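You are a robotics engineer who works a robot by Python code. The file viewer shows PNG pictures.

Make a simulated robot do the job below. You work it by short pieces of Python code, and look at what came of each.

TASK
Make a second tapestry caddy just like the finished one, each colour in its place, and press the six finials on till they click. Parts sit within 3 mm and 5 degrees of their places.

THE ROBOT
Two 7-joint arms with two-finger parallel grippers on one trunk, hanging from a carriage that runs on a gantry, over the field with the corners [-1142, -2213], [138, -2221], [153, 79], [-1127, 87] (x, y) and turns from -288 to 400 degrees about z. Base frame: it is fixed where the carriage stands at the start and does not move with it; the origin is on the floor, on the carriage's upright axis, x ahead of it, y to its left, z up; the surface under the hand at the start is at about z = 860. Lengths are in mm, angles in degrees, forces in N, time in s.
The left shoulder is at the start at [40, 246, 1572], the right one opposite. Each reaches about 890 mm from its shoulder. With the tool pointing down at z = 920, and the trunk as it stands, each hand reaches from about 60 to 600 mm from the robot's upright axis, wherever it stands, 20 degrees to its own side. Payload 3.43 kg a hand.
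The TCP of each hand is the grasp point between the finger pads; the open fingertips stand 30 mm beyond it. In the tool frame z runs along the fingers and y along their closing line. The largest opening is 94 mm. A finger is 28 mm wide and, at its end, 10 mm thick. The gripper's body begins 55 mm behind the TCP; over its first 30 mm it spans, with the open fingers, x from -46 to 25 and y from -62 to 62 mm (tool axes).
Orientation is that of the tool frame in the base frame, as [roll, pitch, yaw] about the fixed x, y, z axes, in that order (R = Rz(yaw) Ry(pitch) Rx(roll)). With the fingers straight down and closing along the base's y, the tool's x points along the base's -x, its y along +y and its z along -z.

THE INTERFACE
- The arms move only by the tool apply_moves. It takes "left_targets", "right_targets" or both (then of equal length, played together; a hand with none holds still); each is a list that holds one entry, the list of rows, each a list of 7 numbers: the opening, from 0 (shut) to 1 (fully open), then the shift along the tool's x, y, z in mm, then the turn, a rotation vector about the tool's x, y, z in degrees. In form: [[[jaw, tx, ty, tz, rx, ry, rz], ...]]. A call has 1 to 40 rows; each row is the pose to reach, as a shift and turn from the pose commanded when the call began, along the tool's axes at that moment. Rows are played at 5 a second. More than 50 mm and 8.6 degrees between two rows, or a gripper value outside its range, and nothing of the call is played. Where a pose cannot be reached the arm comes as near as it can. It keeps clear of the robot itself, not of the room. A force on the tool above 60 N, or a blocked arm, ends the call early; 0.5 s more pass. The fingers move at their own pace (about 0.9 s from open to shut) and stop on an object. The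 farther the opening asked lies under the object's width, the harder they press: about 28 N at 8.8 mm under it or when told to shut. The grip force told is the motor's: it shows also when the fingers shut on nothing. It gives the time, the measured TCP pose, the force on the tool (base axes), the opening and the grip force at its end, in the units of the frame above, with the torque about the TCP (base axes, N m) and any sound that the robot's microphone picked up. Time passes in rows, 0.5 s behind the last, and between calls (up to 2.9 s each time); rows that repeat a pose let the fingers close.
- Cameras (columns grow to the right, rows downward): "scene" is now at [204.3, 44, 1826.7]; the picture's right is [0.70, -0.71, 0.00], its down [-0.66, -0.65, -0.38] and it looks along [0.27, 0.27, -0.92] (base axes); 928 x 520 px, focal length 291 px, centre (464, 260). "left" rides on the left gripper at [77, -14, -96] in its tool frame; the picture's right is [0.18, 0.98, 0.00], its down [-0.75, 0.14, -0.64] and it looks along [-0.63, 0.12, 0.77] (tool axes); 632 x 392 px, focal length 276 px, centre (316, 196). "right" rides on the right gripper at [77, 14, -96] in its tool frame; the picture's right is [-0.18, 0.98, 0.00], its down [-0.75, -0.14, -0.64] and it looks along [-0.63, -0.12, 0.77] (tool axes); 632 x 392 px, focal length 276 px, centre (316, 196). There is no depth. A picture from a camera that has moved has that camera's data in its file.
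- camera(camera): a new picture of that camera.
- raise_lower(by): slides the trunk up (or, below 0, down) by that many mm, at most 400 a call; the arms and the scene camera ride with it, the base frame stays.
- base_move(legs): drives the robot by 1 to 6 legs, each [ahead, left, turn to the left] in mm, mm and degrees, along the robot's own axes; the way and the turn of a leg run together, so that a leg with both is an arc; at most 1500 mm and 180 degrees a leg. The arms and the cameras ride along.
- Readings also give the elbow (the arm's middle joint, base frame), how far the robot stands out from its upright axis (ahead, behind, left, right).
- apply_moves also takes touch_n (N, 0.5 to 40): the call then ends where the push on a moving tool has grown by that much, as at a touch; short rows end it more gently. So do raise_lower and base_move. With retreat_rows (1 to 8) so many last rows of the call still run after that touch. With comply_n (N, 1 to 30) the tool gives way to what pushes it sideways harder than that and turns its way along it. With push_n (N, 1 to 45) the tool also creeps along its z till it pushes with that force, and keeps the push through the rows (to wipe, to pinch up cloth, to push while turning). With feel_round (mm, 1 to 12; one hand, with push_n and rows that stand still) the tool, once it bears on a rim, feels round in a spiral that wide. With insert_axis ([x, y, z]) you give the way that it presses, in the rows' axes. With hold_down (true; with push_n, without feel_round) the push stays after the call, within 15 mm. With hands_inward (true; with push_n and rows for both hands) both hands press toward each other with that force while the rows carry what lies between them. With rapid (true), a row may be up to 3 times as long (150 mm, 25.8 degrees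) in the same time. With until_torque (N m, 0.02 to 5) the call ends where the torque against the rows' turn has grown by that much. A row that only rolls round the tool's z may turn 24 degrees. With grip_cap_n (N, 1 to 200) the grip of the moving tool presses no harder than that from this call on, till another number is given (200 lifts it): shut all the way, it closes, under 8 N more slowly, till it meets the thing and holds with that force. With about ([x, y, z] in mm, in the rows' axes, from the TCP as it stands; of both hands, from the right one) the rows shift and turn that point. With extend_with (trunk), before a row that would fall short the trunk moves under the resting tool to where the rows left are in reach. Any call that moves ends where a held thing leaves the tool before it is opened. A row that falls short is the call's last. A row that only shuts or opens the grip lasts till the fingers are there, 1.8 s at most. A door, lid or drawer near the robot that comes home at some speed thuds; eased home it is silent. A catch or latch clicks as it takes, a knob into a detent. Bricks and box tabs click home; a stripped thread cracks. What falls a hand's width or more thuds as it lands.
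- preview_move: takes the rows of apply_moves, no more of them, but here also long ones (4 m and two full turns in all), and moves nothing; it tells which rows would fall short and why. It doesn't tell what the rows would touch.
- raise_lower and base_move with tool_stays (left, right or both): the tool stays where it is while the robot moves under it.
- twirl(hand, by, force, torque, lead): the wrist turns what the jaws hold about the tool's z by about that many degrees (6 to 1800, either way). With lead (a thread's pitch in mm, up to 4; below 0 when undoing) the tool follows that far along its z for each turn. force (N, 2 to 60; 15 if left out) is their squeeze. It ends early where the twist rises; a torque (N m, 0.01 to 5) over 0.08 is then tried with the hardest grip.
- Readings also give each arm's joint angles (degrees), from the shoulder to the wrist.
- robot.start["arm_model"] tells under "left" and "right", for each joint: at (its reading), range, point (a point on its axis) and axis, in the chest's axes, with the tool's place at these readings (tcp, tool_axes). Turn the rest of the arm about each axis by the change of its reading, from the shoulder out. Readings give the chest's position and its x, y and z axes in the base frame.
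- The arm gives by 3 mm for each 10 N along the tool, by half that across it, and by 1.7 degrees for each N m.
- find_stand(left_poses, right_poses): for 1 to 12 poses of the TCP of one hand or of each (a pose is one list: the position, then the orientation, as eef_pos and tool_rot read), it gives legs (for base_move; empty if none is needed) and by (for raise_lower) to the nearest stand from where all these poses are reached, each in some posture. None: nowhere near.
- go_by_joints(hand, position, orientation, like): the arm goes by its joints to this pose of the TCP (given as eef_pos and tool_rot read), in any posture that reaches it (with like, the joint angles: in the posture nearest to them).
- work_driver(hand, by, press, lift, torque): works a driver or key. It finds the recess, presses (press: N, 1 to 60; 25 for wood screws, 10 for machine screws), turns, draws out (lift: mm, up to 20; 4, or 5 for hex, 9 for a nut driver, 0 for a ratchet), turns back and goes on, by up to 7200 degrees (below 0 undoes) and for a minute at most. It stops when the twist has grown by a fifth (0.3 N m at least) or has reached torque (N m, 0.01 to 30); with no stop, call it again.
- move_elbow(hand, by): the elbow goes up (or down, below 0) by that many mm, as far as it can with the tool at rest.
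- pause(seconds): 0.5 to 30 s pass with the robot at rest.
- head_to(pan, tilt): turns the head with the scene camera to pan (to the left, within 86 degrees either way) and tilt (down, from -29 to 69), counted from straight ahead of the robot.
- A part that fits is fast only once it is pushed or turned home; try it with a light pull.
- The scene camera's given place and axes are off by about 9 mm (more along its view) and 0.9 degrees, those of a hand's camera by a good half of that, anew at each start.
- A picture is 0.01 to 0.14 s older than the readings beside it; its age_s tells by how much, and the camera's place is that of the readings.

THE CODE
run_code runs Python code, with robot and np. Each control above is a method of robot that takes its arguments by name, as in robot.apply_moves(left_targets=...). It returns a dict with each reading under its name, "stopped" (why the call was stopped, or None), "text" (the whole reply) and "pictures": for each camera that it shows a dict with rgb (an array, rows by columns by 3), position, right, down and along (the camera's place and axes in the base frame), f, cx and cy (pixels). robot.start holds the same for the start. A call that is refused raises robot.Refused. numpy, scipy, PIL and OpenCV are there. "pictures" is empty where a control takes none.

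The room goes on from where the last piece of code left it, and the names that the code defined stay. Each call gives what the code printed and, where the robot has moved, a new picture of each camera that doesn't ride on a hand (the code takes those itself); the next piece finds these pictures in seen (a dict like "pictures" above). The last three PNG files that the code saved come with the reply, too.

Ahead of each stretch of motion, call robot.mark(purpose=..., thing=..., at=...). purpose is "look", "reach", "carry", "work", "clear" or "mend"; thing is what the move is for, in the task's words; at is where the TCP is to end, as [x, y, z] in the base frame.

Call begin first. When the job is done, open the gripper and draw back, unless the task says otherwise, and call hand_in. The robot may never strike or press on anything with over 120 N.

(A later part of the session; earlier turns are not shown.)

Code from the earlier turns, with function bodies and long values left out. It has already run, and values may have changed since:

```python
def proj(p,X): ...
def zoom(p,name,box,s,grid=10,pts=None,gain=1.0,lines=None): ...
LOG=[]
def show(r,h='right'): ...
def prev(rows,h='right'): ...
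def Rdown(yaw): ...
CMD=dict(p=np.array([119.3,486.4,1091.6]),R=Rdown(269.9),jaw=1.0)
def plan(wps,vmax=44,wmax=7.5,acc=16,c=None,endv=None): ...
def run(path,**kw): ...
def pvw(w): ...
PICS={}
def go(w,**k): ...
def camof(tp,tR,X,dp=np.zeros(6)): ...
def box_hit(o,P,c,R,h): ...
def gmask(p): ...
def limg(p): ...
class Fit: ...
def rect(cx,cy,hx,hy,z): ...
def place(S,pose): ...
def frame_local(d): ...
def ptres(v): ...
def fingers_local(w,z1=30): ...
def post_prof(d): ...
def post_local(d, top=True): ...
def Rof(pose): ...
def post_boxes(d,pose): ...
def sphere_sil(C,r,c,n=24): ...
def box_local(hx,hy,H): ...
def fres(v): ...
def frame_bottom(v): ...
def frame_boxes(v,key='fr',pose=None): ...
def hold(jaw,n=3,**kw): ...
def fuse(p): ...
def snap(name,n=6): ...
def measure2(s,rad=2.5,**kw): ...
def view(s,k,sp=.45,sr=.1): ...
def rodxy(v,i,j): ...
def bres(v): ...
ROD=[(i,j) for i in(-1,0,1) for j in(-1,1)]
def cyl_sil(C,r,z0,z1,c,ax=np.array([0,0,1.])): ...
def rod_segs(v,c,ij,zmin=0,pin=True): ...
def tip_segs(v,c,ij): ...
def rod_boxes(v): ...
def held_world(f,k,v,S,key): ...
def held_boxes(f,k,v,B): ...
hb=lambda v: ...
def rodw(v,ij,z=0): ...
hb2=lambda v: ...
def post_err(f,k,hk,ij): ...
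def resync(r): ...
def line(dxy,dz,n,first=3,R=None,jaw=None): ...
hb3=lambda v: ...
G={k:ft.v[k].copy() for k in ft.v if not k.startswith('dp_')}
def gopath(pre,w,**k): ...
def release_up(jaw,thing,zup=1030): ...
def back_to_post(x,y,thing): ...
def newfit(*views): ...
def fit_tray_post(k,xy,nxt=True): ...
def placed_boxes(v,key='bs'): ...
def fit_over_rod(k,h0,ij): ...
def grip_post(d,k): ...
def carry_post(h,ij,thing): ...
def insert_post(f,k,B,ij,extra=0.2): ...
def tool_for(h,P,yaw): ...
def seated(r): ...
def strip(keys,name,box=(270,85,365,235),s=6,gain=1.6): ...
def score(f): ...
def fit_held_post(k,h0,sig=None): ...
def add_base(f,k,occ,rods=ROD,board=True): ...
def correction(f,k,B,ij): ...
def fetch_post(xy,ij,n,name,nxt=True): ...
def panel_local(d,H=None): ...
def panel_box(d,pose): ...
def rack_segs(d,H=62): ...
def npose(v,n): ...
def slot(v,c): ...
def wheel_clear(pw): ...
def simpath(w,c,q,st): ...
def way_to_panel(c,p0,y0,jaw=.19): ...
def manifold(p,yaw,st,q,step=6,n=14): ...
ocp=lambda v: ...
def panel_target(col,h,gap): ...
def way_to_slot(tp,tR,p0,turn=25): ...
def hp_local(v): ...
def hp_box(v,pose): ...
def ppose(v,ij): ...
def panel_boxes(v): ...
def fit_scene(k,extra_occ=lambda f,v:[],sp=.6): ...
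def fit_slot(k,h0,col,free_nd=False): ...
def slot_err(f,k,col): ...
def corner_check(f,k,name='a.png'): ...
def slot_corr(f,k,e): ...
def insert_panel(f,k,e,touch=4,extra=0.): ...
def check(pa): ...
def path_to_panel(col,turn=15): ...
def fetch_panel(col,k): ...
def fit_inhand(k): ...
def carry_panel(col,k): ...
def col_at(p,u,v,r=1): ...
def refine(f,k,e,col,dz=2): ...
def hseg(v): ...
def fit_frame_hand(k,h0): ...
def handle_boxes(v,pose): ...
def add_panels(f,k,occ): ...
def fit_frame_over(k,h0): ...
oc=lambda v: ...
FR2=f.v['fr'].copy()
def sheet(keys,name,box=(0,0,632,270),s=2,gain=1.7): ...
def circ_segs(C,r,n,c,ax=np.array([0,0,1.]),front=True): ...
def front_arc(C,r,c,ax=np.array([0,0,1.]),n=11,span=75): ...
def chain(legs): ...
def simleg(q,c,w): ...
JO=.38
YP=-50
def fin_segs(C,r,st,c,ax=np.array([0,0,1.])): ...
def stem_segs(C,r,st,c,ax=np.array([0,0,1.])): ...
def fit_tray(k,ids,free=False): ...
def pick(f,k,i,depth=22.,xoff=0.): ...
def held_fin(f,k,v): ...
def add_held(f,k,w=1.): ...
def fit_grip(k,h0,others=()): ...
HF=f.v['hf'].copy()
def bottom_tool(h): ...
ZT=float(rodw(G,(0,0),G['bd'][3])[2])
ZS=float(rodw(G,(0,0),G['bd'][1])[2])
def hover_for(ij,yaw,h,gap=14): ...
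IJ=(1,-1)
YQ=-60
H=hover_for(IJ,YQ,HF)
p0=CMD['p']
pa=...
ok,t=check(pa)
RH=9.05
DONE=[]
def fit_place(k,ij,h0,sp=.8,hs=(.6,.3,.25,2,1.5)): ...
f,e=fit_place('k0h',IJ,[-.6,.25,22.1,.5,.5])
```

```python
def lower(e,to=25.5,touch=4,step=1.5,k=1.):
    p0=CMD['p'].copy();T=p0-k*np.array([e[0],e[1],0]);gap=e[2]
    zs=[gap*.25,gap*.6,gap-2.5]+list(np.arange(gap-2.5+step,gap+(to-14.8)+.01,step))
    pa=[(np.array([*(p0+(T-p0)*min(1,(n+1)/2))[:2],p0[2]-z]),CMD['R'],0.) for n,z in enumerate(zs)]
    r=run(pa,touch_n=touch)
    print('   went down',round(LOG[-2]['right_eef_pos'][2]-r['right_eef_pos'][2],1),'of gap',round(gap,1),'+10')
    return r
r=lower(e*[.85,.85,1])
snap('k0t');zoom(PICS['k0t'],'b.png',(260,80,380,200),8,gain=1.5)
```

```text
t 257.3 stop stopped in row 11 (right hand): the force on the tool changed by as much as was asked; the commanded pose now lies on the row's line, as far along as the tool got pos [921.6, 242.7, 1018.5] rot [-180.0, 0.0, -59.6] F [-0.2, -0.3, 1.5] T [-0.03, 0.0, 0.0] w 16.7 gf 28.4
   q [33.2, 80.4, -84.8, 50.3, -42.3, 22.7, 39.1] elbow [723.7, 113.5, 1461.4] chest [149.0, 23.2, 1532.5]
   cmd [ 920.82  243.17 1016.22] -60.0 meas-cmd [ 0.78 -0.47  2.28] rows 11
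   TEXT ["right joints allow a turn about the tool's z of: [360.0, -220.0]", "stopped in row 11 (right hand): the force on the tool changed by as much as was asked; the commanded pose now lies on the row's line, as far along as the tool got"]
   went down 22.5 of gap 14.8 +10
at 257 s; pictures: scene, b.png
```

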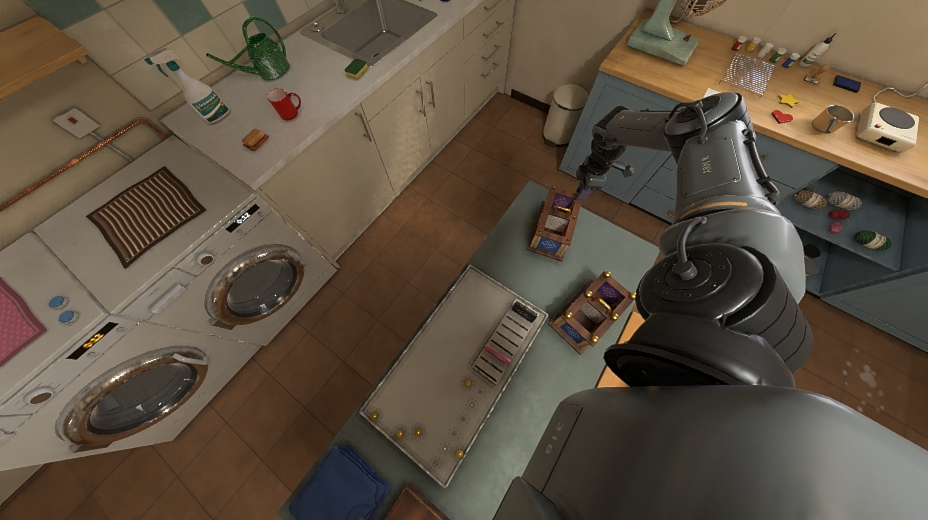

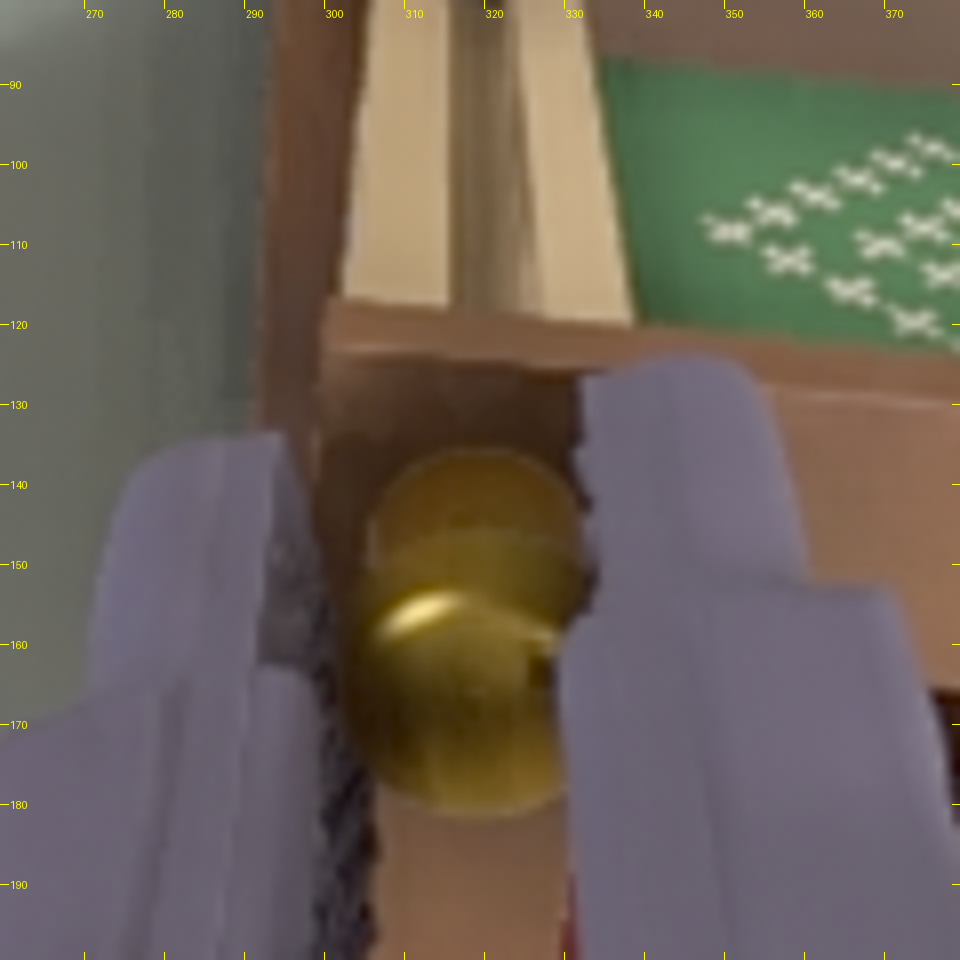

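```python
CMD['p'][2]=1018.0
robot.mark(purpose='work',thing='finial',at=[*CMD['p'][:2],1015.8])
r=hold(0.,5,push_n=20)
snap('k0p');zoom(PICS['k0p'],'b.png',(260,80,380,200),8,gain=1.5)
```

```text
t 258.4 stop None pos [921.6, 243.4, 1017.0] rot [179.8, 0.2, -59.7] F [-6.2, -3.8, 20.1] T [-0.11, 0.16, 0.02] w 16.7 gf 28.0
   q [33.1, 79.9, -84.8, 49.5, -42.5, 23.2, 38.9] elbow [722.3, 117.5, 1460.4] chest [149.4, 23.2, 1532.6]
   cmd [ 920.82  243.17 1018.  ] -60.0 meas-cmd [ 0.78  0.23 -1.  ] rows 5
   TEXT ["right joints allow a turn about the tool's z of: [360.0, -230.0]", 'heard: snap']
at 258 s; pictures: scene, b.png
```

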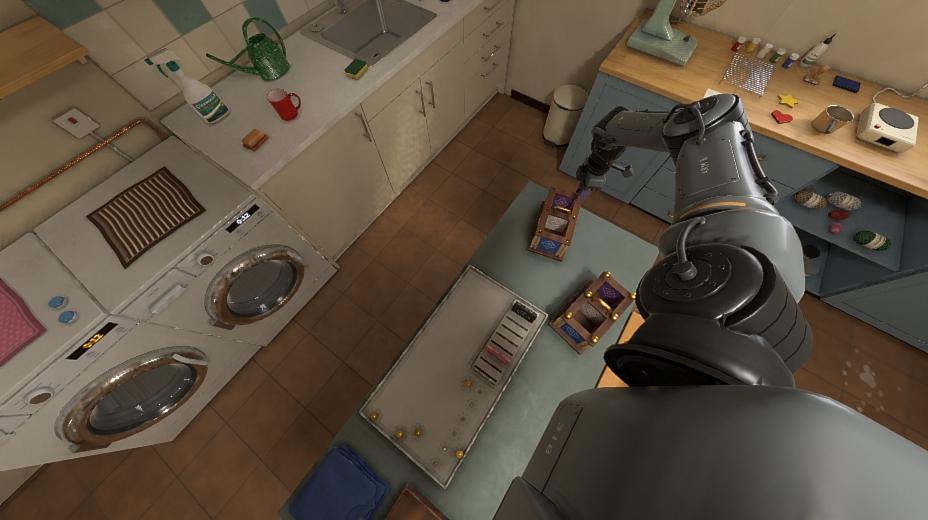

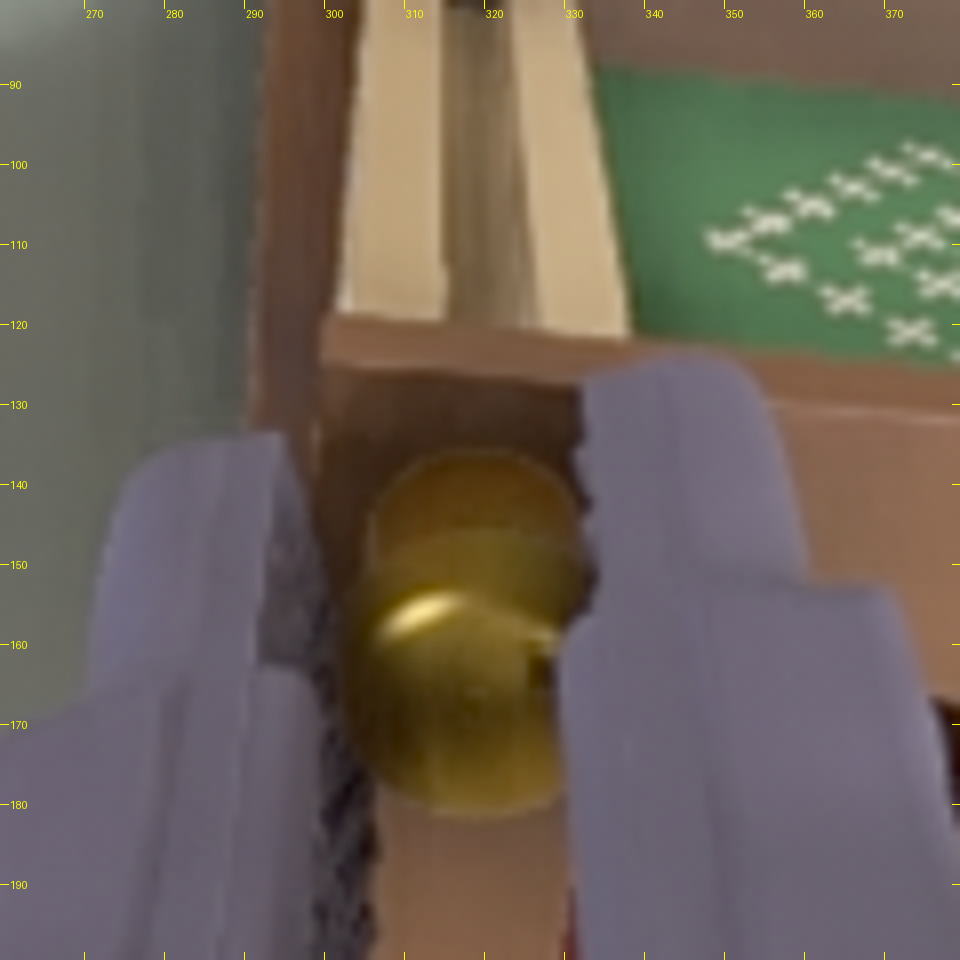

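```python
r=robot.camera(camera='right');print(r['text'][:900]);print({k:v for k,v in r.items() if 'right' in k})
print(prev([[0,0,0,0,0,0,0]]))
f,e=fit_place('k0p',IJ,[-.4,.2,22.1,0,.3]);print(f.tool('k0p')[0])
f,e=fit_place('k0t',IJ,[-.4,.2,22.1,0,.3]);print(f.tool('k0t')[0])
```

```text
taken
{}
every row is in reach
hf [-0.73, 0.25, 22.03, 2.99, -0.0] sd [0.16, 0.18, 0.23, 0.9, 0.97]
dp_k0p [0.73, -0.52, -0.8, -0.03, -0.03, -0.02] sd [0.17, 0.19, 0.26, 0.09, 0.07, 0.07]
bs [822.61, 265.5, 880.67, 13.72] sd [0.09, 0.09, 0.05, 0.05]
F [822.07, 264.86, 978.29, 13.74, -0.08, -0.05] sd [0.13, 0.11, 0.1, 0.07, 0.05, 0.05]
[('k0p', 'frame', 508, 0.16), ('k0p', 'holes', 30, 0.23), ('k0p', 'pins', 15, 0.09), ('k0p', 'tips', 4, 0.48), ('k0p', 'board', 206, 0.43), ('k0p', 'ball', 34, 0.17), ('k0p', 'stem', 12, 0.17)]
bottom-pin tip [ 0.65 -0.53 -9.5 ] in tool [ 0.8  -0.32  9.5 ] axis [-1.3  2.6] tool axis [-0.21 -0.03] tool-cmd [ 0.88 -0.37 -1.28]
[ 921.69  242.81 1016.72]
hf [-0.7, 0.3, 22.03, 2.81, 0.51] sd [0.16, 0.17, 0.23, 0.78, 0.96]
dp_k0t [0.45, 0.29, 0.06, 0.0, -0.04, 0.02] sd [0.17, 0.19, 0.25, 0.09, 0.07, 0.07]
bs [822.59, 265.5, 880.67, 13.71] sd [0.09, 0.09, 0.05, 0.05]
F [822.1, 264.84, 978.28, 13.72, -0.08, -0.04] sd [0.13, 0.11, 0.1, 0.07, 0.05, 0.05]
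[('k0t', 'frame', 509, 0.15), ('k0t', 'holes', 30, 0.17), ('k0t', 'pins', 14, 0.14), ('k0t', 'tips', 5, 0.37), ('k0t', 'board', 210, 0.45), ('k0t', 'ball', 35, 0.17), ('k0t', 'stem', 12, 0.15)]
bottom-pin tip [ 0.34 -0.09 -8.62] in tool [ 0.25 -0.24  8.62] axis [-1.   2.7] tool axis [0.05 0.02] tool-cmd [ 0.56  0.11 -0.4 ]
[ 921.37  243.28 1017.6 ]
at 258 s; pictures: scene
```

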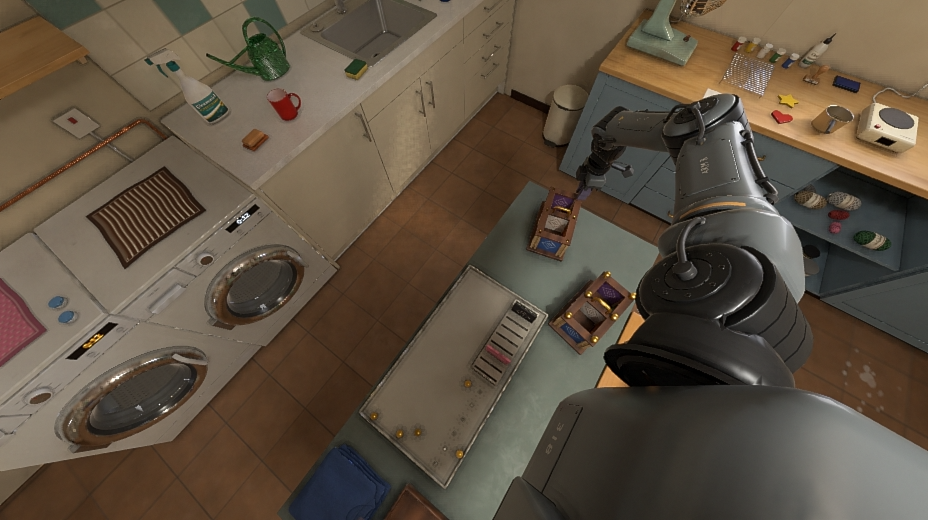

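```python
r=robot.pause(seconds=.5);show(r);print(r['text'])
```

```text
t 259.0 stop None pos [921.6, 243.4, 1017.0] rot [179.8, 0.2, -59.7] F [-6.2, -3.3, 18.3] T [-0.07, 0.21, 0.06] w 16.7 gf 27.7
   q [33.1, 79.9, -84.8, 49.5, -42.5, 23.3, 38.9] elbow [722.3, 117.5, 1460.4] chest [149.4, 23.2, 1532.6]
t: 259.0
left_eef_pos: [-171.1, 248.9, 1076.6]
left_tool_rot: [180.0, 0.0, -90.0]
left_force: [1.3, 1.3, 0.8]
left_mean force: [0.62, -0.05, -0.13]
left_ft_torque: [0.01, -0.01, -0.01]
left_grip_width: 93.7
left_grip_force: 0.0
left_joint angles: [-34.0, 6.4, 2.8, 133.3, 36.5, -101.6, -34.7]
left_elbow: [-137.9, -96.7, 1235.0]
right_eef_pos: [921.6, 243.4, 1017.0]
right_tool_rot: [179.8, 0.2, -59.7]
right_force: [-6.2, -3.3, 18.3]
right_mean force: [-6.75, -3.54, 19.36]
right_ft_torque: [-0.07, 0.21, 0.06]
right_grip_width: 16.7
right_grip_force: 27.7
right_joint angles: [33.1, 79.9, -84.8, 49.5, -42.5, 23.3, 38.9]
right_elbow: [722.3, 117.5, 1460.4]
trunk travel left (down, up): [-685.0, 96.0]
robot x, y, heading: [147.5, 23.8, 90.0]
stands out: [286.0, 186.0, 382.0, 828.0]
chest position: [149.4, 23.2, 1532.6]
chest axes: [[0.0006, 1.0, 0.0], [-1.0, 0.0006, -0.0007], [-0.0007, 0.0, 1.0]]
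head pan, tilt: [-54.9, 66.0]
at 259 s; pictures: scene
```

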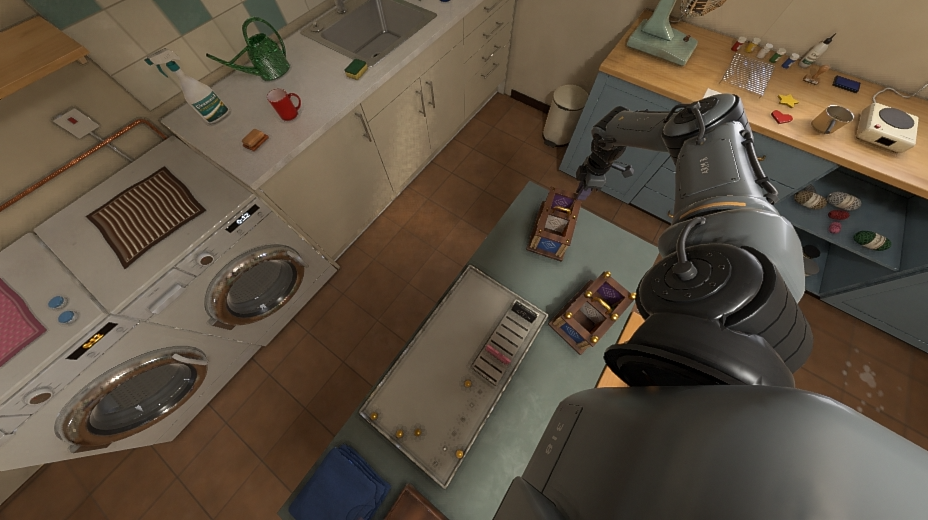

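```python
CMD['p'][2]=1016.5
T=CMD['p']+[0,0,.8]
r=run([(T,CMD['R'],0.)]*3)
```

```text
t 259.6 stop None pos [921.6, 243.4, 1017.0] rot [179.8, 0.2, -59.7] F [-5.8, -4.3, 19.1] T [-0.06, 0.18, 0.07] w 16.7 gf 28.1
   q [33.2, 79.9, -84.8, 49.4, -42.5, 23.3, 38.9] elbow [722.3, 117.5, 1460.4] chest [149.4, 23.2, 1532.6]
   cmd [ 920.82  243.17 1017.3 ] -60.0 meas-cmd [ 0.78  0.23 -0.3 ] rows 3
   TEXT ["right joints allow a turn about the tool's z of: [360.0, -230.0]"]
at 260 s; pictures: scene
```

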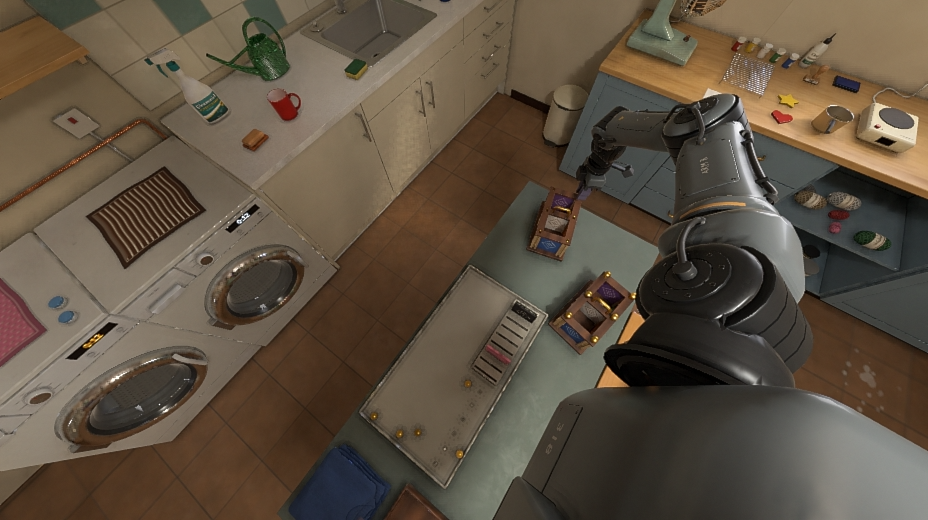

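```python
print(r['right_mean force'] if 'right_mean force' in r else r.keys())
Fz=r['right_mean force'][2]
p0=CMD['p'].copy()
pa=[(p0+[0,0,z],CMD['R'],0.) for z in (1.5,3,4,4.8,5.5,6.2,6.9,7.6,8.3,9)]
r=run(pa,touch_n=round(Fz+1.5,1))
print(r.get('right_mean force'))
```

```text
[-6.43, -3.84, 18.63]
t 261.9 stop None pos [921.7, 243.3, 1017.5] rot [-179.9, -0.1, -59.6] F [2.9, 0.0, -5.0] T [-0.07, -0.12, 0.01] w 16.7 gf 27.7
   q [33.0, 80.4, -84.5, 50.4, -42.2, 22.4, 39.2] elbow [723.2, 112.9, 1460.2] chest [148.9, 23.1, 1532.5]
   cmd [ 920.82  243.17 1026.3 ] -60.0 meas-cmd [ 0.88  0.13 -8.8 ] rows 10
   TEXT ["right joints allow a turn about the tool's z of: [360.0, -220.0]"]
None
at 262 s; pictures: scene
```

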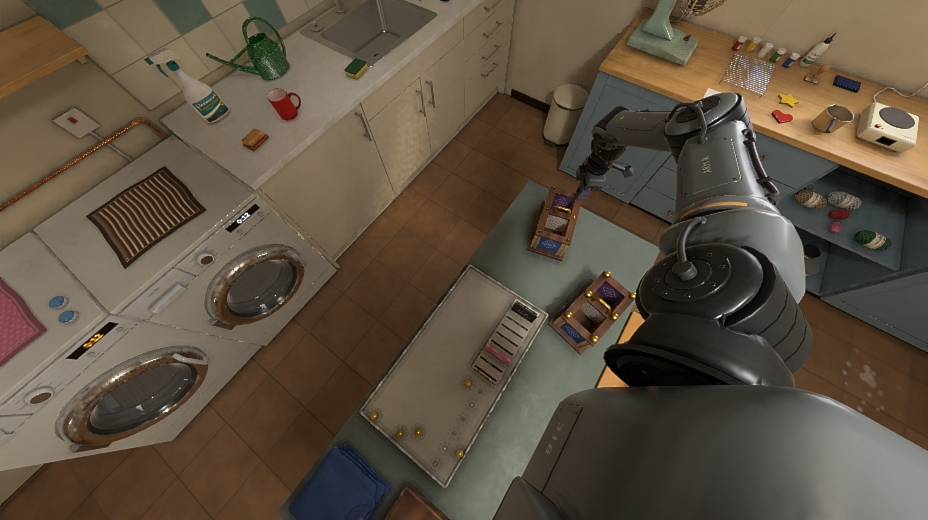

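```python
DONE.append(IJ)
CMD['p'][2]=1018.6
def clear(to,yaw):
    robot.mark(purpose='clear',thing='finial',at=[float(x) for x in to])
    p=CMD['p'].copy()
    pa=[(p,CMD['R'],JO)]+plan([(p+[0,0,24],CMD['R'],JO),(to,yaw,JO)],c=dict(p=p,R=CMD['R'],jaw=JO))
    return run(pa)
r=clear([908,246,1060],-60)
snap('k0c');zoom(PICS['k0c'],'a.png',(0,0,632,392),2,grid=20,gain=1.3)
print(PICS['k0c']['tcp']-CMD['p'],PICS['k0c']['cmd_p']-CMD['p'])
```

```text
t 264.6 stop None pos [909.7, 247.4, 1060.6] rot [-179.9, 0.0, -59.6] F [1.0, 0.9, -0.4] T [0.01, 0.01, 0.02] w 36.1 gf 0.0
   q [34.9, 88.2, -81.9, 62.2, -46.0, 18.4, 41.0] elbow [731.1, 92.9, 1503.6] chest [148.9, 23.3, 1532.5]
   cmd [ 908.  246. 1060.] -60.0 meas-cmd [1.7 1.4 0.6] rows 5
   TEXT ["right joints allow a turn about the tool's z of: [130.0, -210.0]"]
[1.7 1.4 0.6] [0.58 1.13 0.25]
at 265 s; pictures: scene, a.png
```

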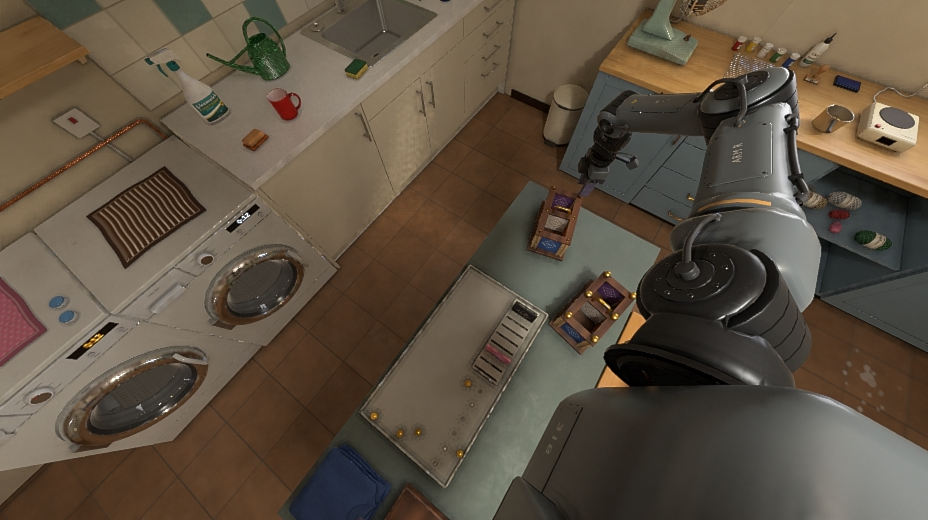

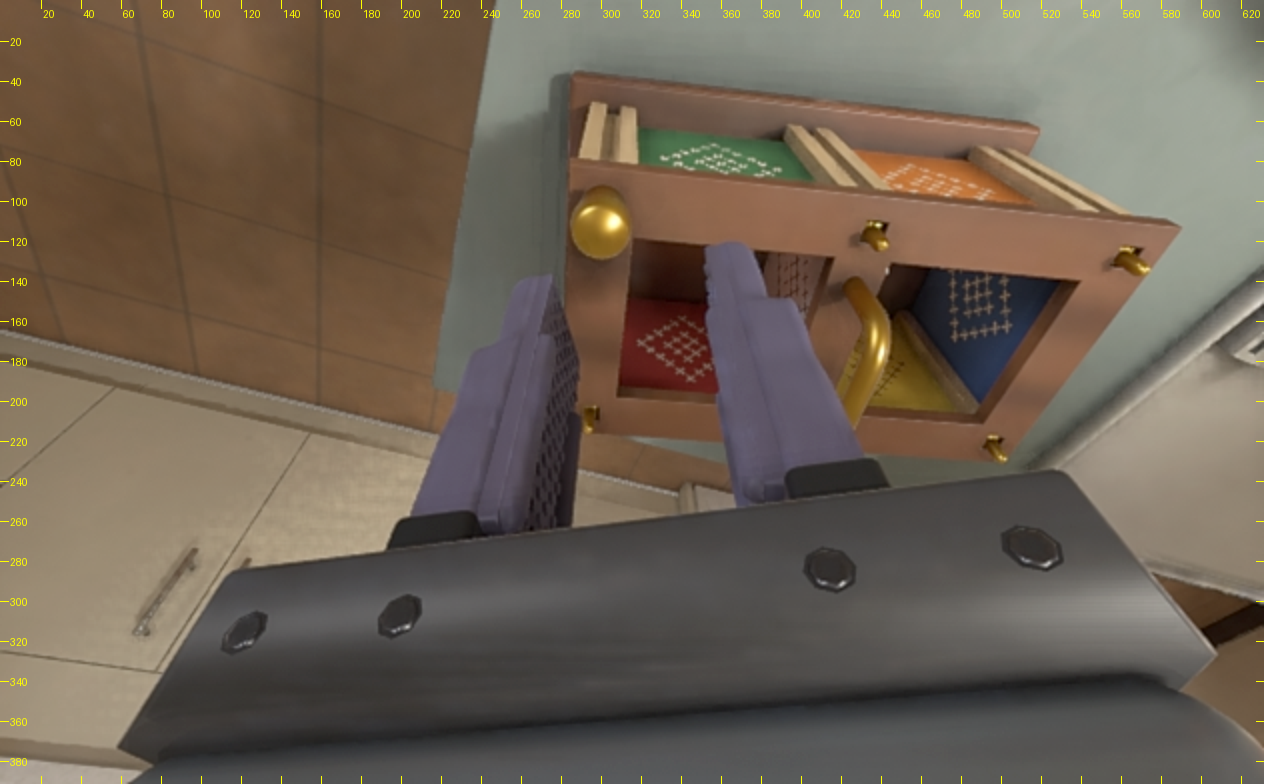

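```python
JO=.35
F_=G['f1'];YP=-42
robot.mark(purpose='reach',thing='finial',at=[*F_,905])
pa=plan([([810,262,1064],-58,JO),([600,290,1058],-53,JO),([330,275,1012],-45,JO),([F_[0]+3,F_[1]+3,952],YP,JO),([*F_,928],YP,JO)])
ok,t=check(pa)
if ok:
    r=run(pa);snap('k1');f=fit_tray('k1',[1]);f.draw('k1','a.png',(0,0,632,392),2,gain=1.3)
else: print(t)
```

```text
plan rows 20 wheel 420 qmin [ 33.  26. -93.  65. -77. -55.  43.] qmax [ 39.  95. -79. 122. -44.  17. 114.] []
t 269.1 stop None pos [221.8, 222.4, 927.5] rot [-179.8, 0.0, -42.1] F [0.2, -0.7, -0.1] T [0.01, 0.03, 0.03] w 32.8 gf 0.1
   q [36.7, 24.9, -98.6, 99.8, -61.7, -52.3, 107.1] elbow [511.1, 253.5, 1272.9] chest [150.5, 24.9, 1533.3]
   cmd [221.52 224.17 928.  ] -42.0 meas-cmd [ 0.28 -1.77 -0.5 ] rows 20
   TEXT ["right joints allow a turn about the tool's z of: [250.0, -310.0]"]
f1 [220.95, 224.55] sd [0.33, 0.34]
dp_k1 [0.01, -0.0, -0.02, -0.0, -0.0, -0.0] sd [0.3, 0.3, 0.28, 0.08, 0.08, 0.08]
[('k1', 'f1', 64, 0.18), ('k1', 'f1s', 15, 0.24)]
1 in tool [-1.19 -0.27 45.36]
tool [221.54 223.48 927.81] cmd [221.52 224.17 928.  ] axis [ 0.  0. -1.]
at 269 s; pictures: scene, a.png
```

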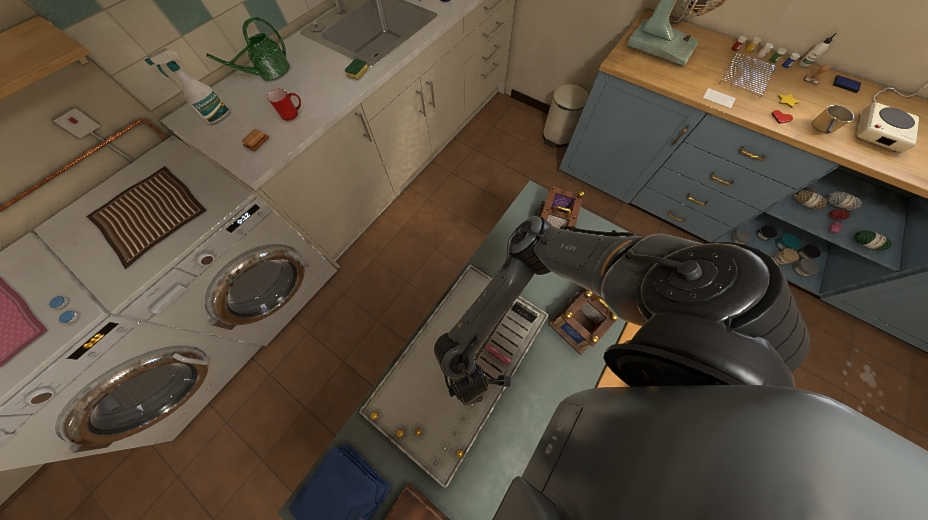

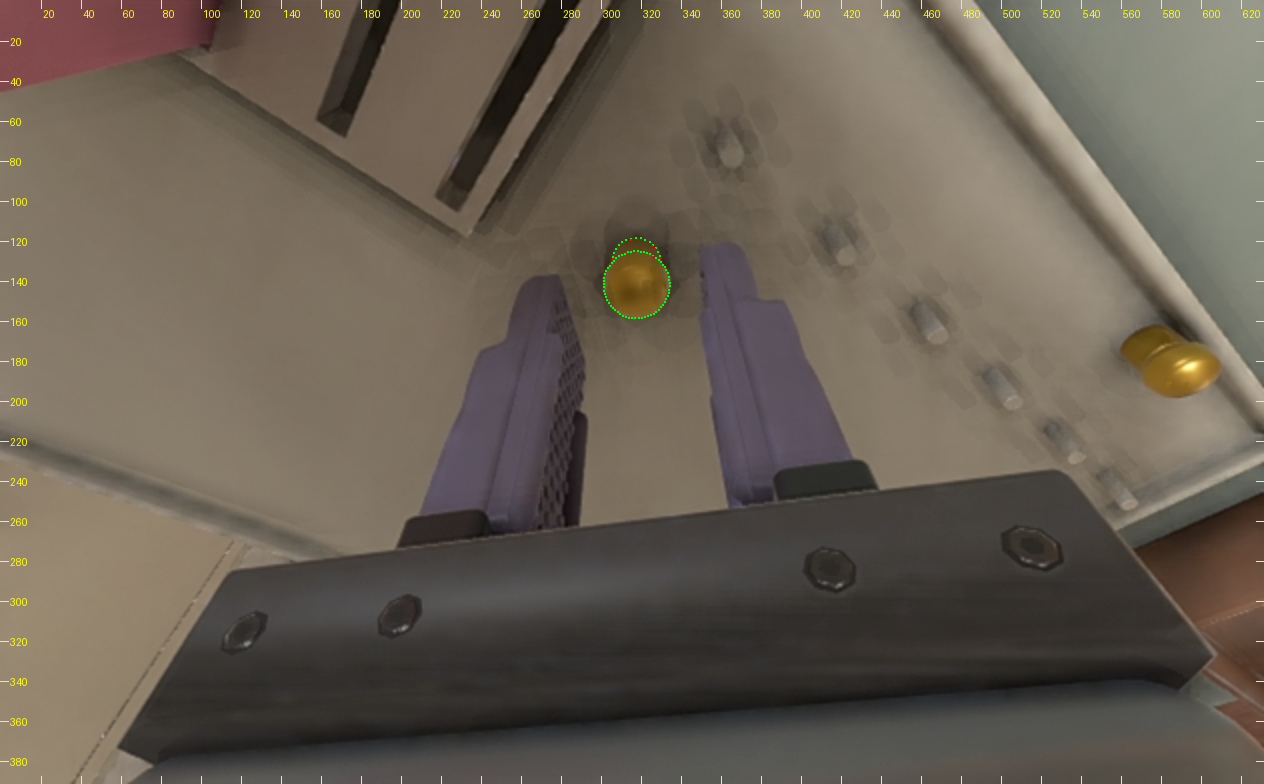

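```python
r=pick(f,'k1',1)
snap('k1g')
G['fin']=np.array([RH,882.45]);G['st']=np.array([7.05,15.5])
g=fit_grip('k1g',[0,.1,22.1,0,0]);g.draw('k1g','b.png',(270,100,380,200),8);HF=g.v['hf'].copy()
G['fin']=np.array([9.32,882.45]);G['st']=np.array([7.25,15.5])
assert 15.5<r['right_grip_width']<18 and abs(HF[3])<5 and abs(HF[4])<5
IJ=(1,1);YQ=-50
H=hover_for(IJ,YQ,HF)-[.3,0,.4];print(H)
robot.mark(purpose='carry',thing='finial',at=[H[0],H[1],1017])
p0=CMD['p']
pa=plan([(p0+[0,1,30],YP,0),([320,290,1020],-44,0),([600,330,1064],-47,0),([815,335,1066],-49,0),(H+[-6,0,15],YQ,0),(H,YQ,0)])
ok,t=check(pa)
if ok:
    r=run(pa);snap('k1h');f,e=fit_place('k1h',IJ,HF);f.draw('k1h','a.png',(0,0,632,392),2,gain=1.3);f.draw('k1h','b.png',(280,100,370,190),10)
else: print(t)
```

```text
t 271.1 stop None pos [220.6, 224.7, 904.5] rot [-179.8, 0.0, -42.1] F [-0.2, -0.2, -0.3] T [0.0, -0.01, -0.02] w 17.2 gf 27.8
   q [35.9, 24.1, -100.3, 95.5, -55.7, -51.2, 101.7] elbow [504.8, 249.5, 1268.6] chest [150.4, 24.9, 1533.3]
   cmd [220.88 224.93 904.56] -42.0 meas-cmd [-0.28 -0.23 -0.06] rows 7
   TEXT ["right joints allow a turn about the tool's z of: [240.0, -310.0]"]
hf [0.01, 0.07, 22.02, 2.57, 0.81] sd [0.25, 0.2, 0.36, 0.86, 1.11]
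dp_k1g [0.0, 0.0, 0.0, -0.0, 0.0, -0.0] sd [0.3, 0.3, 0.3, 0.08, 0.08, 0.08]
[('k1g', 'ball', 34, 0.13), ('k1g', 'stem', 12, 0.09)]
[ 898.85  331.28 1039.81]
   plan rows 21 wheel 431 qmin [ 36.  25. -99.  43. -76. -52.  25.] qmax [ 49.  87. -83. 120. -54.  17. 116.] []
t 275.8 stop None pos [899.7, 332.8, 1041.4] rot [-179.7, -0.1, -50.0] F [-0.1, 0.1, -0.7] T [-0.01, -0.02, -0.01] w 17.2 gf 27.8
   q [52.2, 73.2, -93.4, 44.4, -52.7, 19.0, 27.9] elbow [709.3, 165.1, 1456.3] chest [148.9, 24.4, 1533.4]
   cmd [ 898.85  331.28 1039.81] -50.0 meas-cmd [0.85 1.52 1.59] rows 21
   TEXT ["right joints allow a turn about the tool's z of: [170.0, -220.0]"]
hf [0.31, 0.09, 22.09, 1.82, 0.93] sd [0.19, 0.19, 0.24, 0.88, 0.94]
dp_k1h [0.13, -0.93, -0.47, -0.07, 0.02, -0.03] sd [0.16, 0.2, 0.22, 0.09, 0.07, 0.06]
bs [822.59, 265.52, 880.67, 13.72] sd [0.09, 0.09, 0.05, 0.05]
F [822.12, 264.82, 978.28, 13.76, -0.07, -0.06] sd [0.12, 0.11, 0.09, 0.06, 0.05, 0.05]
[('k1h', 'frame', 779, 0.14), ('k1h', 'holes', 44, 0.42), ('k1h', 'pins', 17, 0.1), ('k1h', 'tips', 12, 0.2), ('k1h', 'board', 77, 0.53), ('k1h', 'ball', 26, 0.14), ('k1h', 'stem', 12, 0.2)]
bottom-pin tip [-0.13 -0.31 13.56] in tool [  0.18   0.27 -13.56] axis [-0.6  2. ] tool axis [0.18 0.01] tool-cmd [ 0.03 -0.16  0.04]
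at 276 s; pictures: scene, a.png, b.png
```

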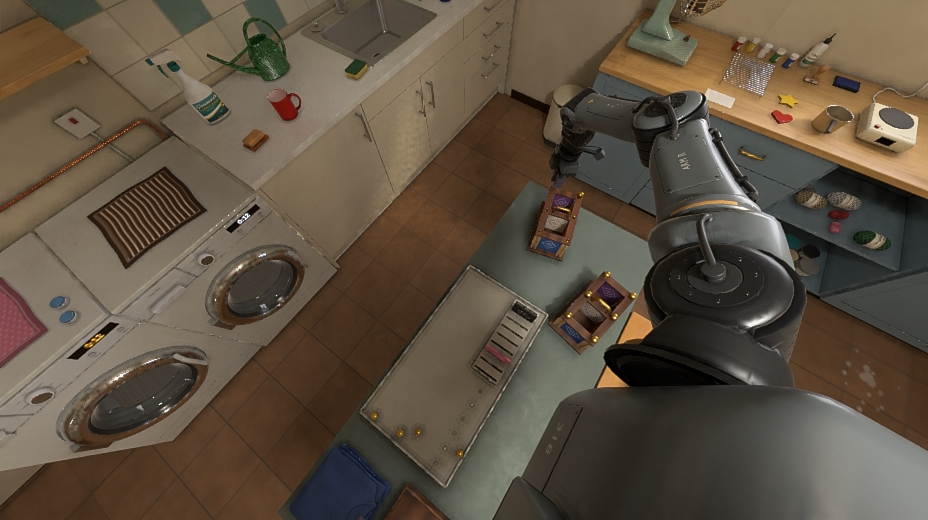

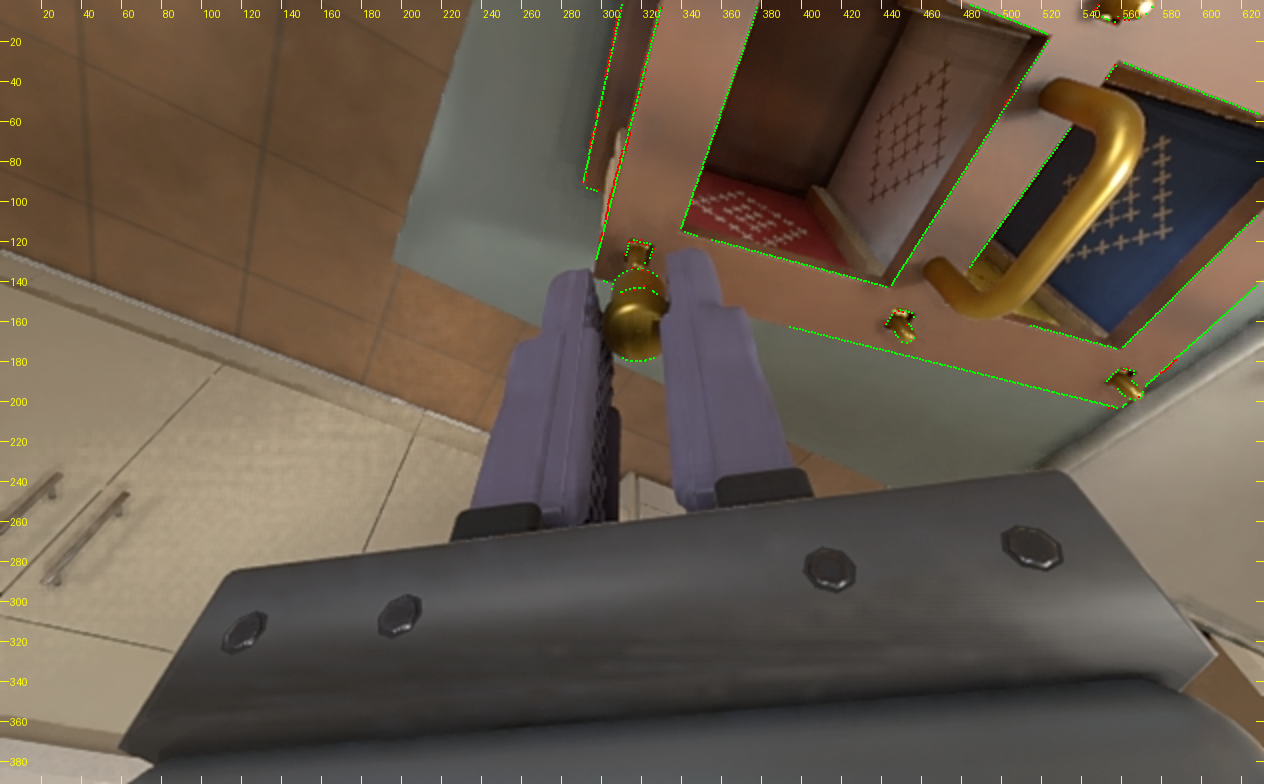

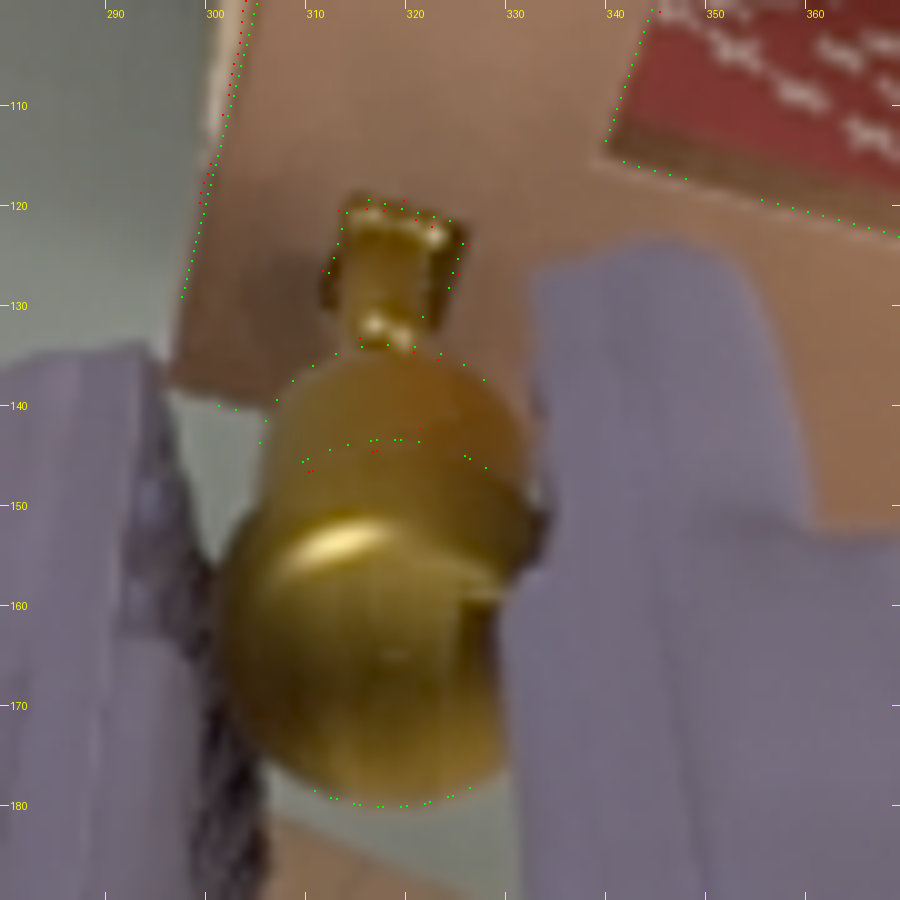

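```python
def corr(e):
    R=CMD['R'];et=R.T@e;et[:2]-=[.3,-.15];return R@et
def press(d=8.8,up=.3):
    p0=CMD['p'].copy()
    robot.mark(purpose='work',thing='finial',at=[float(p0[0]),float(p0[1]),float(p0[2]-1)])
    zs=[-d*.3,-d*.65,-d,-d,-d*.55,-d*.15,up,up,up]
    r=run([(p0+[0,0,z],CMD['R'],0.) for z in zs]);print('   mean F',r.get('right_mean force'));return r
def seat(e):
    z0=CMD['p'][2];m0=LOG[-1]['right_eef_pos'][2];zt0=z0
    r=lower(corr(e),to=26.5)
    dn=m0-r['right_eef_pos'][2]
    if r['stopped']: CMD['p'][2]=z0-dn
    return r,dn-e[2]
r,on=seat(e);print('on the pin by',on)
if on>6 and 'snap' not in r['text']:
    r=press()
snap('k1p');g,e2=fit_place('k1p',IJ,f.v['hf']);g.draw('k1p','b.png',(280,100,370,190),10)
```

```text
t 279.0 stop stopped in row 12 (right hand): the force on the tool changed by as much as was asked; the commanded pose now lies on the row's line, as far along as the tool got pos [899.6, 331.8, 1017.0] rot [-179.7, -0.2, -50.0] F [0.3, 0.3, -1.7] T [-0.05, -0.02, -0.02] w 17.2 gf 28.2
   q [49.5, 69.2, -94.0, 38.6, -50.2, 21.4, 27.9] elbow [700.1, 173.9, 1436.0] chest [148.9, 24.3, 1533.3]
   cmd [ 899.28  331.46 1015.25] -50.0 meas-cmd [0.32 0.34 1.75] rows 12
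   TEXT ["right joints allow a turn about the tool's z of: [180.0, -220.0]", 'heard: snap', "stopped in row 12 (right hand): the force on the tool changed by as much as was asked; the commanded pose now lies on the row's line, as far along as the tool got"]
   went down 24.4 of gap 13.6 +10
on the pin by 10.83789750603546
hf [0.17, 0.18, 22.15, 2.72, 0.47] sd [0.17, 0.17, 0.23, 0.89, 0.92]
dp_k1p [0.22, -0.34, -0.03, -0.07, -0.05, -0.09] sd [0.15, 0.17, 0.2, 0.09, 0.06, 0.06]
bs [822.6, 265.53, 880.67, 13.73] sd [0.09, 0.09, 0.05, 0.05]
F [822.11, 264.78, 978.28, 13.75, -0.07, -0.04] sd [0.12, 0.11, 0.09, 0.06, 0.05, 0.05]
[('k1p', 'frame', 732, 0.15), ('k1p', 'holes', 42, 0.28), ('k1p', 'pins', 21, 0.16), ('k1p', 'tips', 14, 0.34), ('k1p', 'board', 86, 0.69), ('k1p', 'ball', 33, 0.24), ('k1p', 'stem', 12, 0.2)]
bottom-pin tip [  0.37  -0.35 -10.29] in tool [ 0.46 -0.02 10.29] axis [-1.7  2.4] tool axis [ 0.33 -0.03] tool-cmd [-0.1  -0.28  0.64]
at 279 s; pictures: scene, b.png
```

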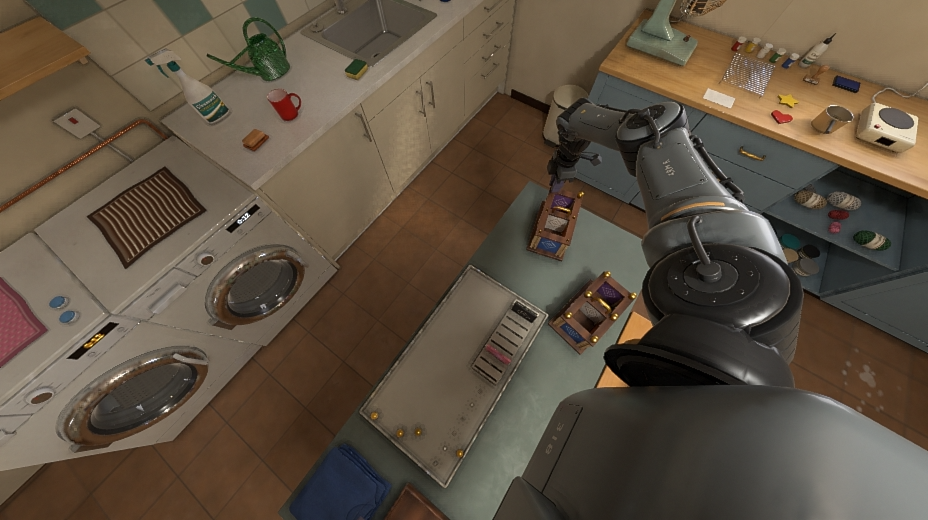

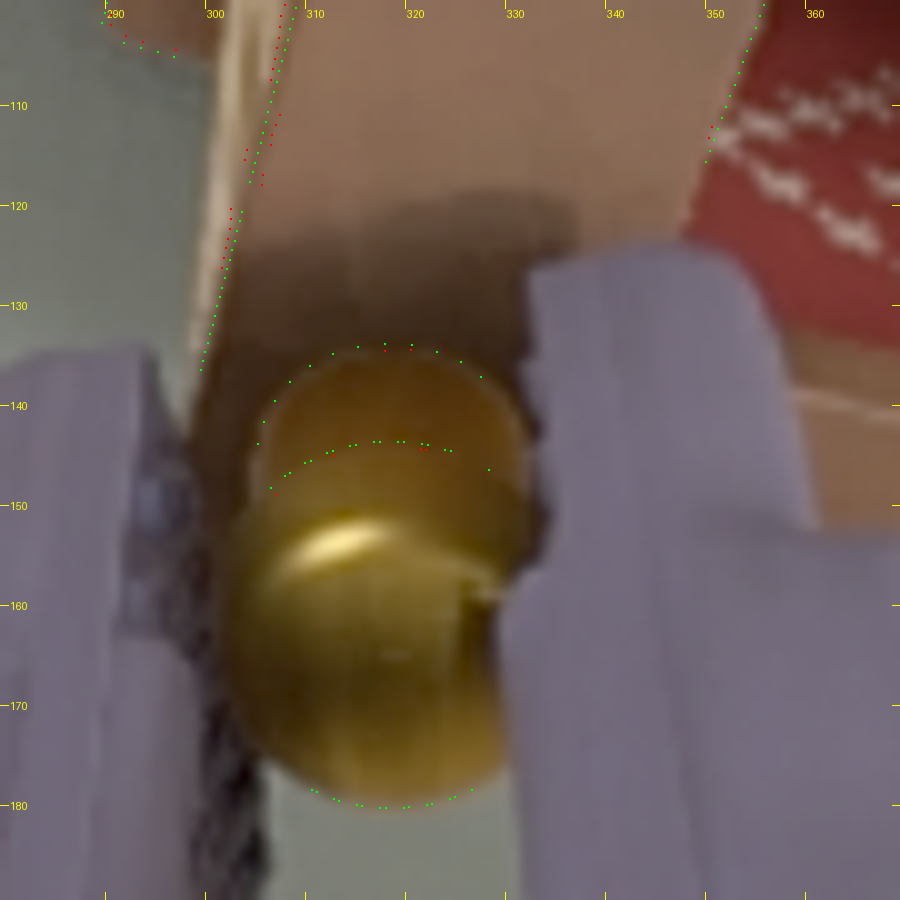

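```python
def pull(up=.8):
    p0=CMD['p'].copy()
    robot.mark(purpose='work',thing='finial',at=[float(p0[0]),float(p0[1]),float(p0[2])])
    r=run([(p0+[0,0,up],CMD['R'],0.)]*3);print('   mean F',r.get('right_mean force'));return r
r=pull(.8)
```

```text
t 279.7 stop None pos [899.5, 331.9, 1017.0] rot [-179.7, -0.3, -50.0] F [2.1, -1.6, -2.5] T [-0.02, -0.04, 0.01] w 17.2 gf 27.3
   q [49.5, 69.2, -94.0, 38.7, -50.2, 21.3, 27.9] elbow [700.1, 173.9, 1436.0] chest [149.0, 24.2, 1533.3]
   cmd [ 899.28  331.46 1016.21] -50.0 meas-cmd [0.22 0.44 0.79] rows 3
   TEXT ["right joints allow a turn about the tool's z of: [180.0, -220.0]"]
   mean F [1.89, -1.1, -3.26]
at 280 s; pictures: scene
```

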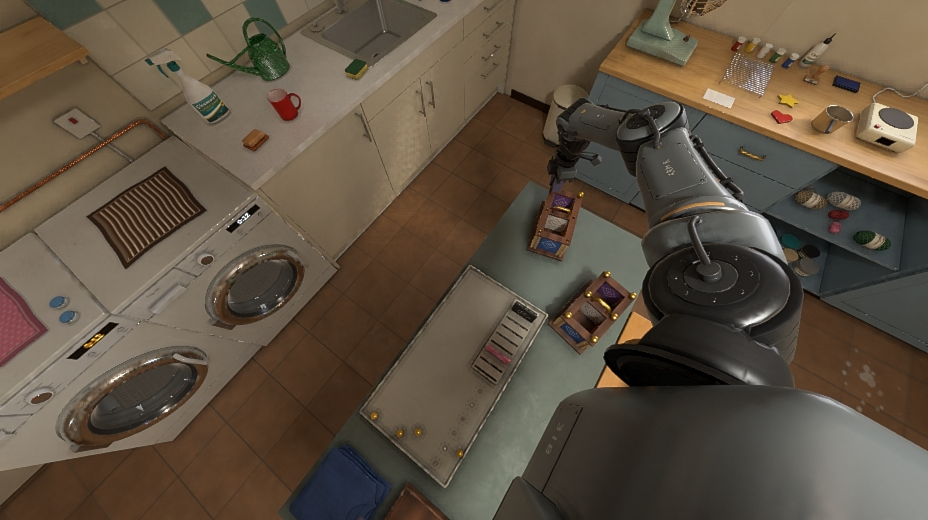

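```python
DONE.append(IJ);CMD['p'][2]+=.2
r=clear([886,330,1058],-50)
F_=G['f2'];YP=-55
robot.mark(purpose='reach',thing='finial',at=[*F_,907])
pa=plan([([790,328,1060],-50,JO),([560,320,1054],-51,JO),([300,285,1015],-53,JO),([120,190,975],YP,JO),([F_[0]+2,F_[1]+2,948],YP,JO),([*F_,928],YP,JO)])
ok,t=check(pa)
if ok:
    r=run(pa);snap('k2');f=fit_tray('k2',[2]);f.draw('k2','a.png',(0,0,632,392),2,gain=1.3)
else: print(t)
```

```text
t 281.6 stop None pos [885.9, 329.6, 1058.6] rot [179.9, -0.2, -49.9] F [0.4, -0.4, 0.3] T [0.02, -0.03, -0.03] w 33.2 gf 0.1
   q [53.3, 77.9, -90.9, 53.0, -55.3, 14.9, 29.8] elbow [720.0, 146.2, 1471.9] chest [148.9, 24.4, 1533.4]
   cmd [ 886.  330. 1058.] -50.0 meas-cmd [-0.1 -0.4  0.6] rows 5
   TEXT ["right joints allow a turn about the tool's z of: [150.0, -210.0]"]
   plan rows 23 wheel 430 qmin [  34.   -4. -106.   57.  -82.  -55.   32.] qmax [ 53.  87. -89. 120. -52.  13. 147.] []
t 286.7 stop None pos [65.5, 145.2, 927.5] rot [-179.9, 0.1, -54.6] F [-1.2, 0.6, 0.6] T [-0.03, 0.01, -0.02] w 33.2 gf 0.1
   q [38.0, -6.4, -111.9, 82.4, -67.6, -49.4, 143.7] elbow [330.8, 262.3, 1260.9] chest [148.9, 24.3, 1533.0]
   cmd [ 66.06 145.04 928.  ] -55.0 meas-cmd [-0.56  0.16 -0.5 ] rows 23
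   TEXT ["right joints allow a turn about the tool's z of: [210.0, -340.0]"]
f2 [64.95, 144.38] sd [0.32, 0.35]
dp_k2 [0.01, 0.01, 0.19, 0.0, -0.0, 0.0] sd [0.3, 0.3, 0.28, 0.08, 0.08, 0.08]
[('k2', 'f2', 63, 0.39), ('k2', 'f2s', 13, 0.68)]
2 in tool [ 0.28  1.   45.76]
tool [ 65.55 145.1  928.21] cmd [ 66.06 145.04 928.  ] axis [ 0.  0. -1.]
at 287 s; pictures: scene, a.png
```

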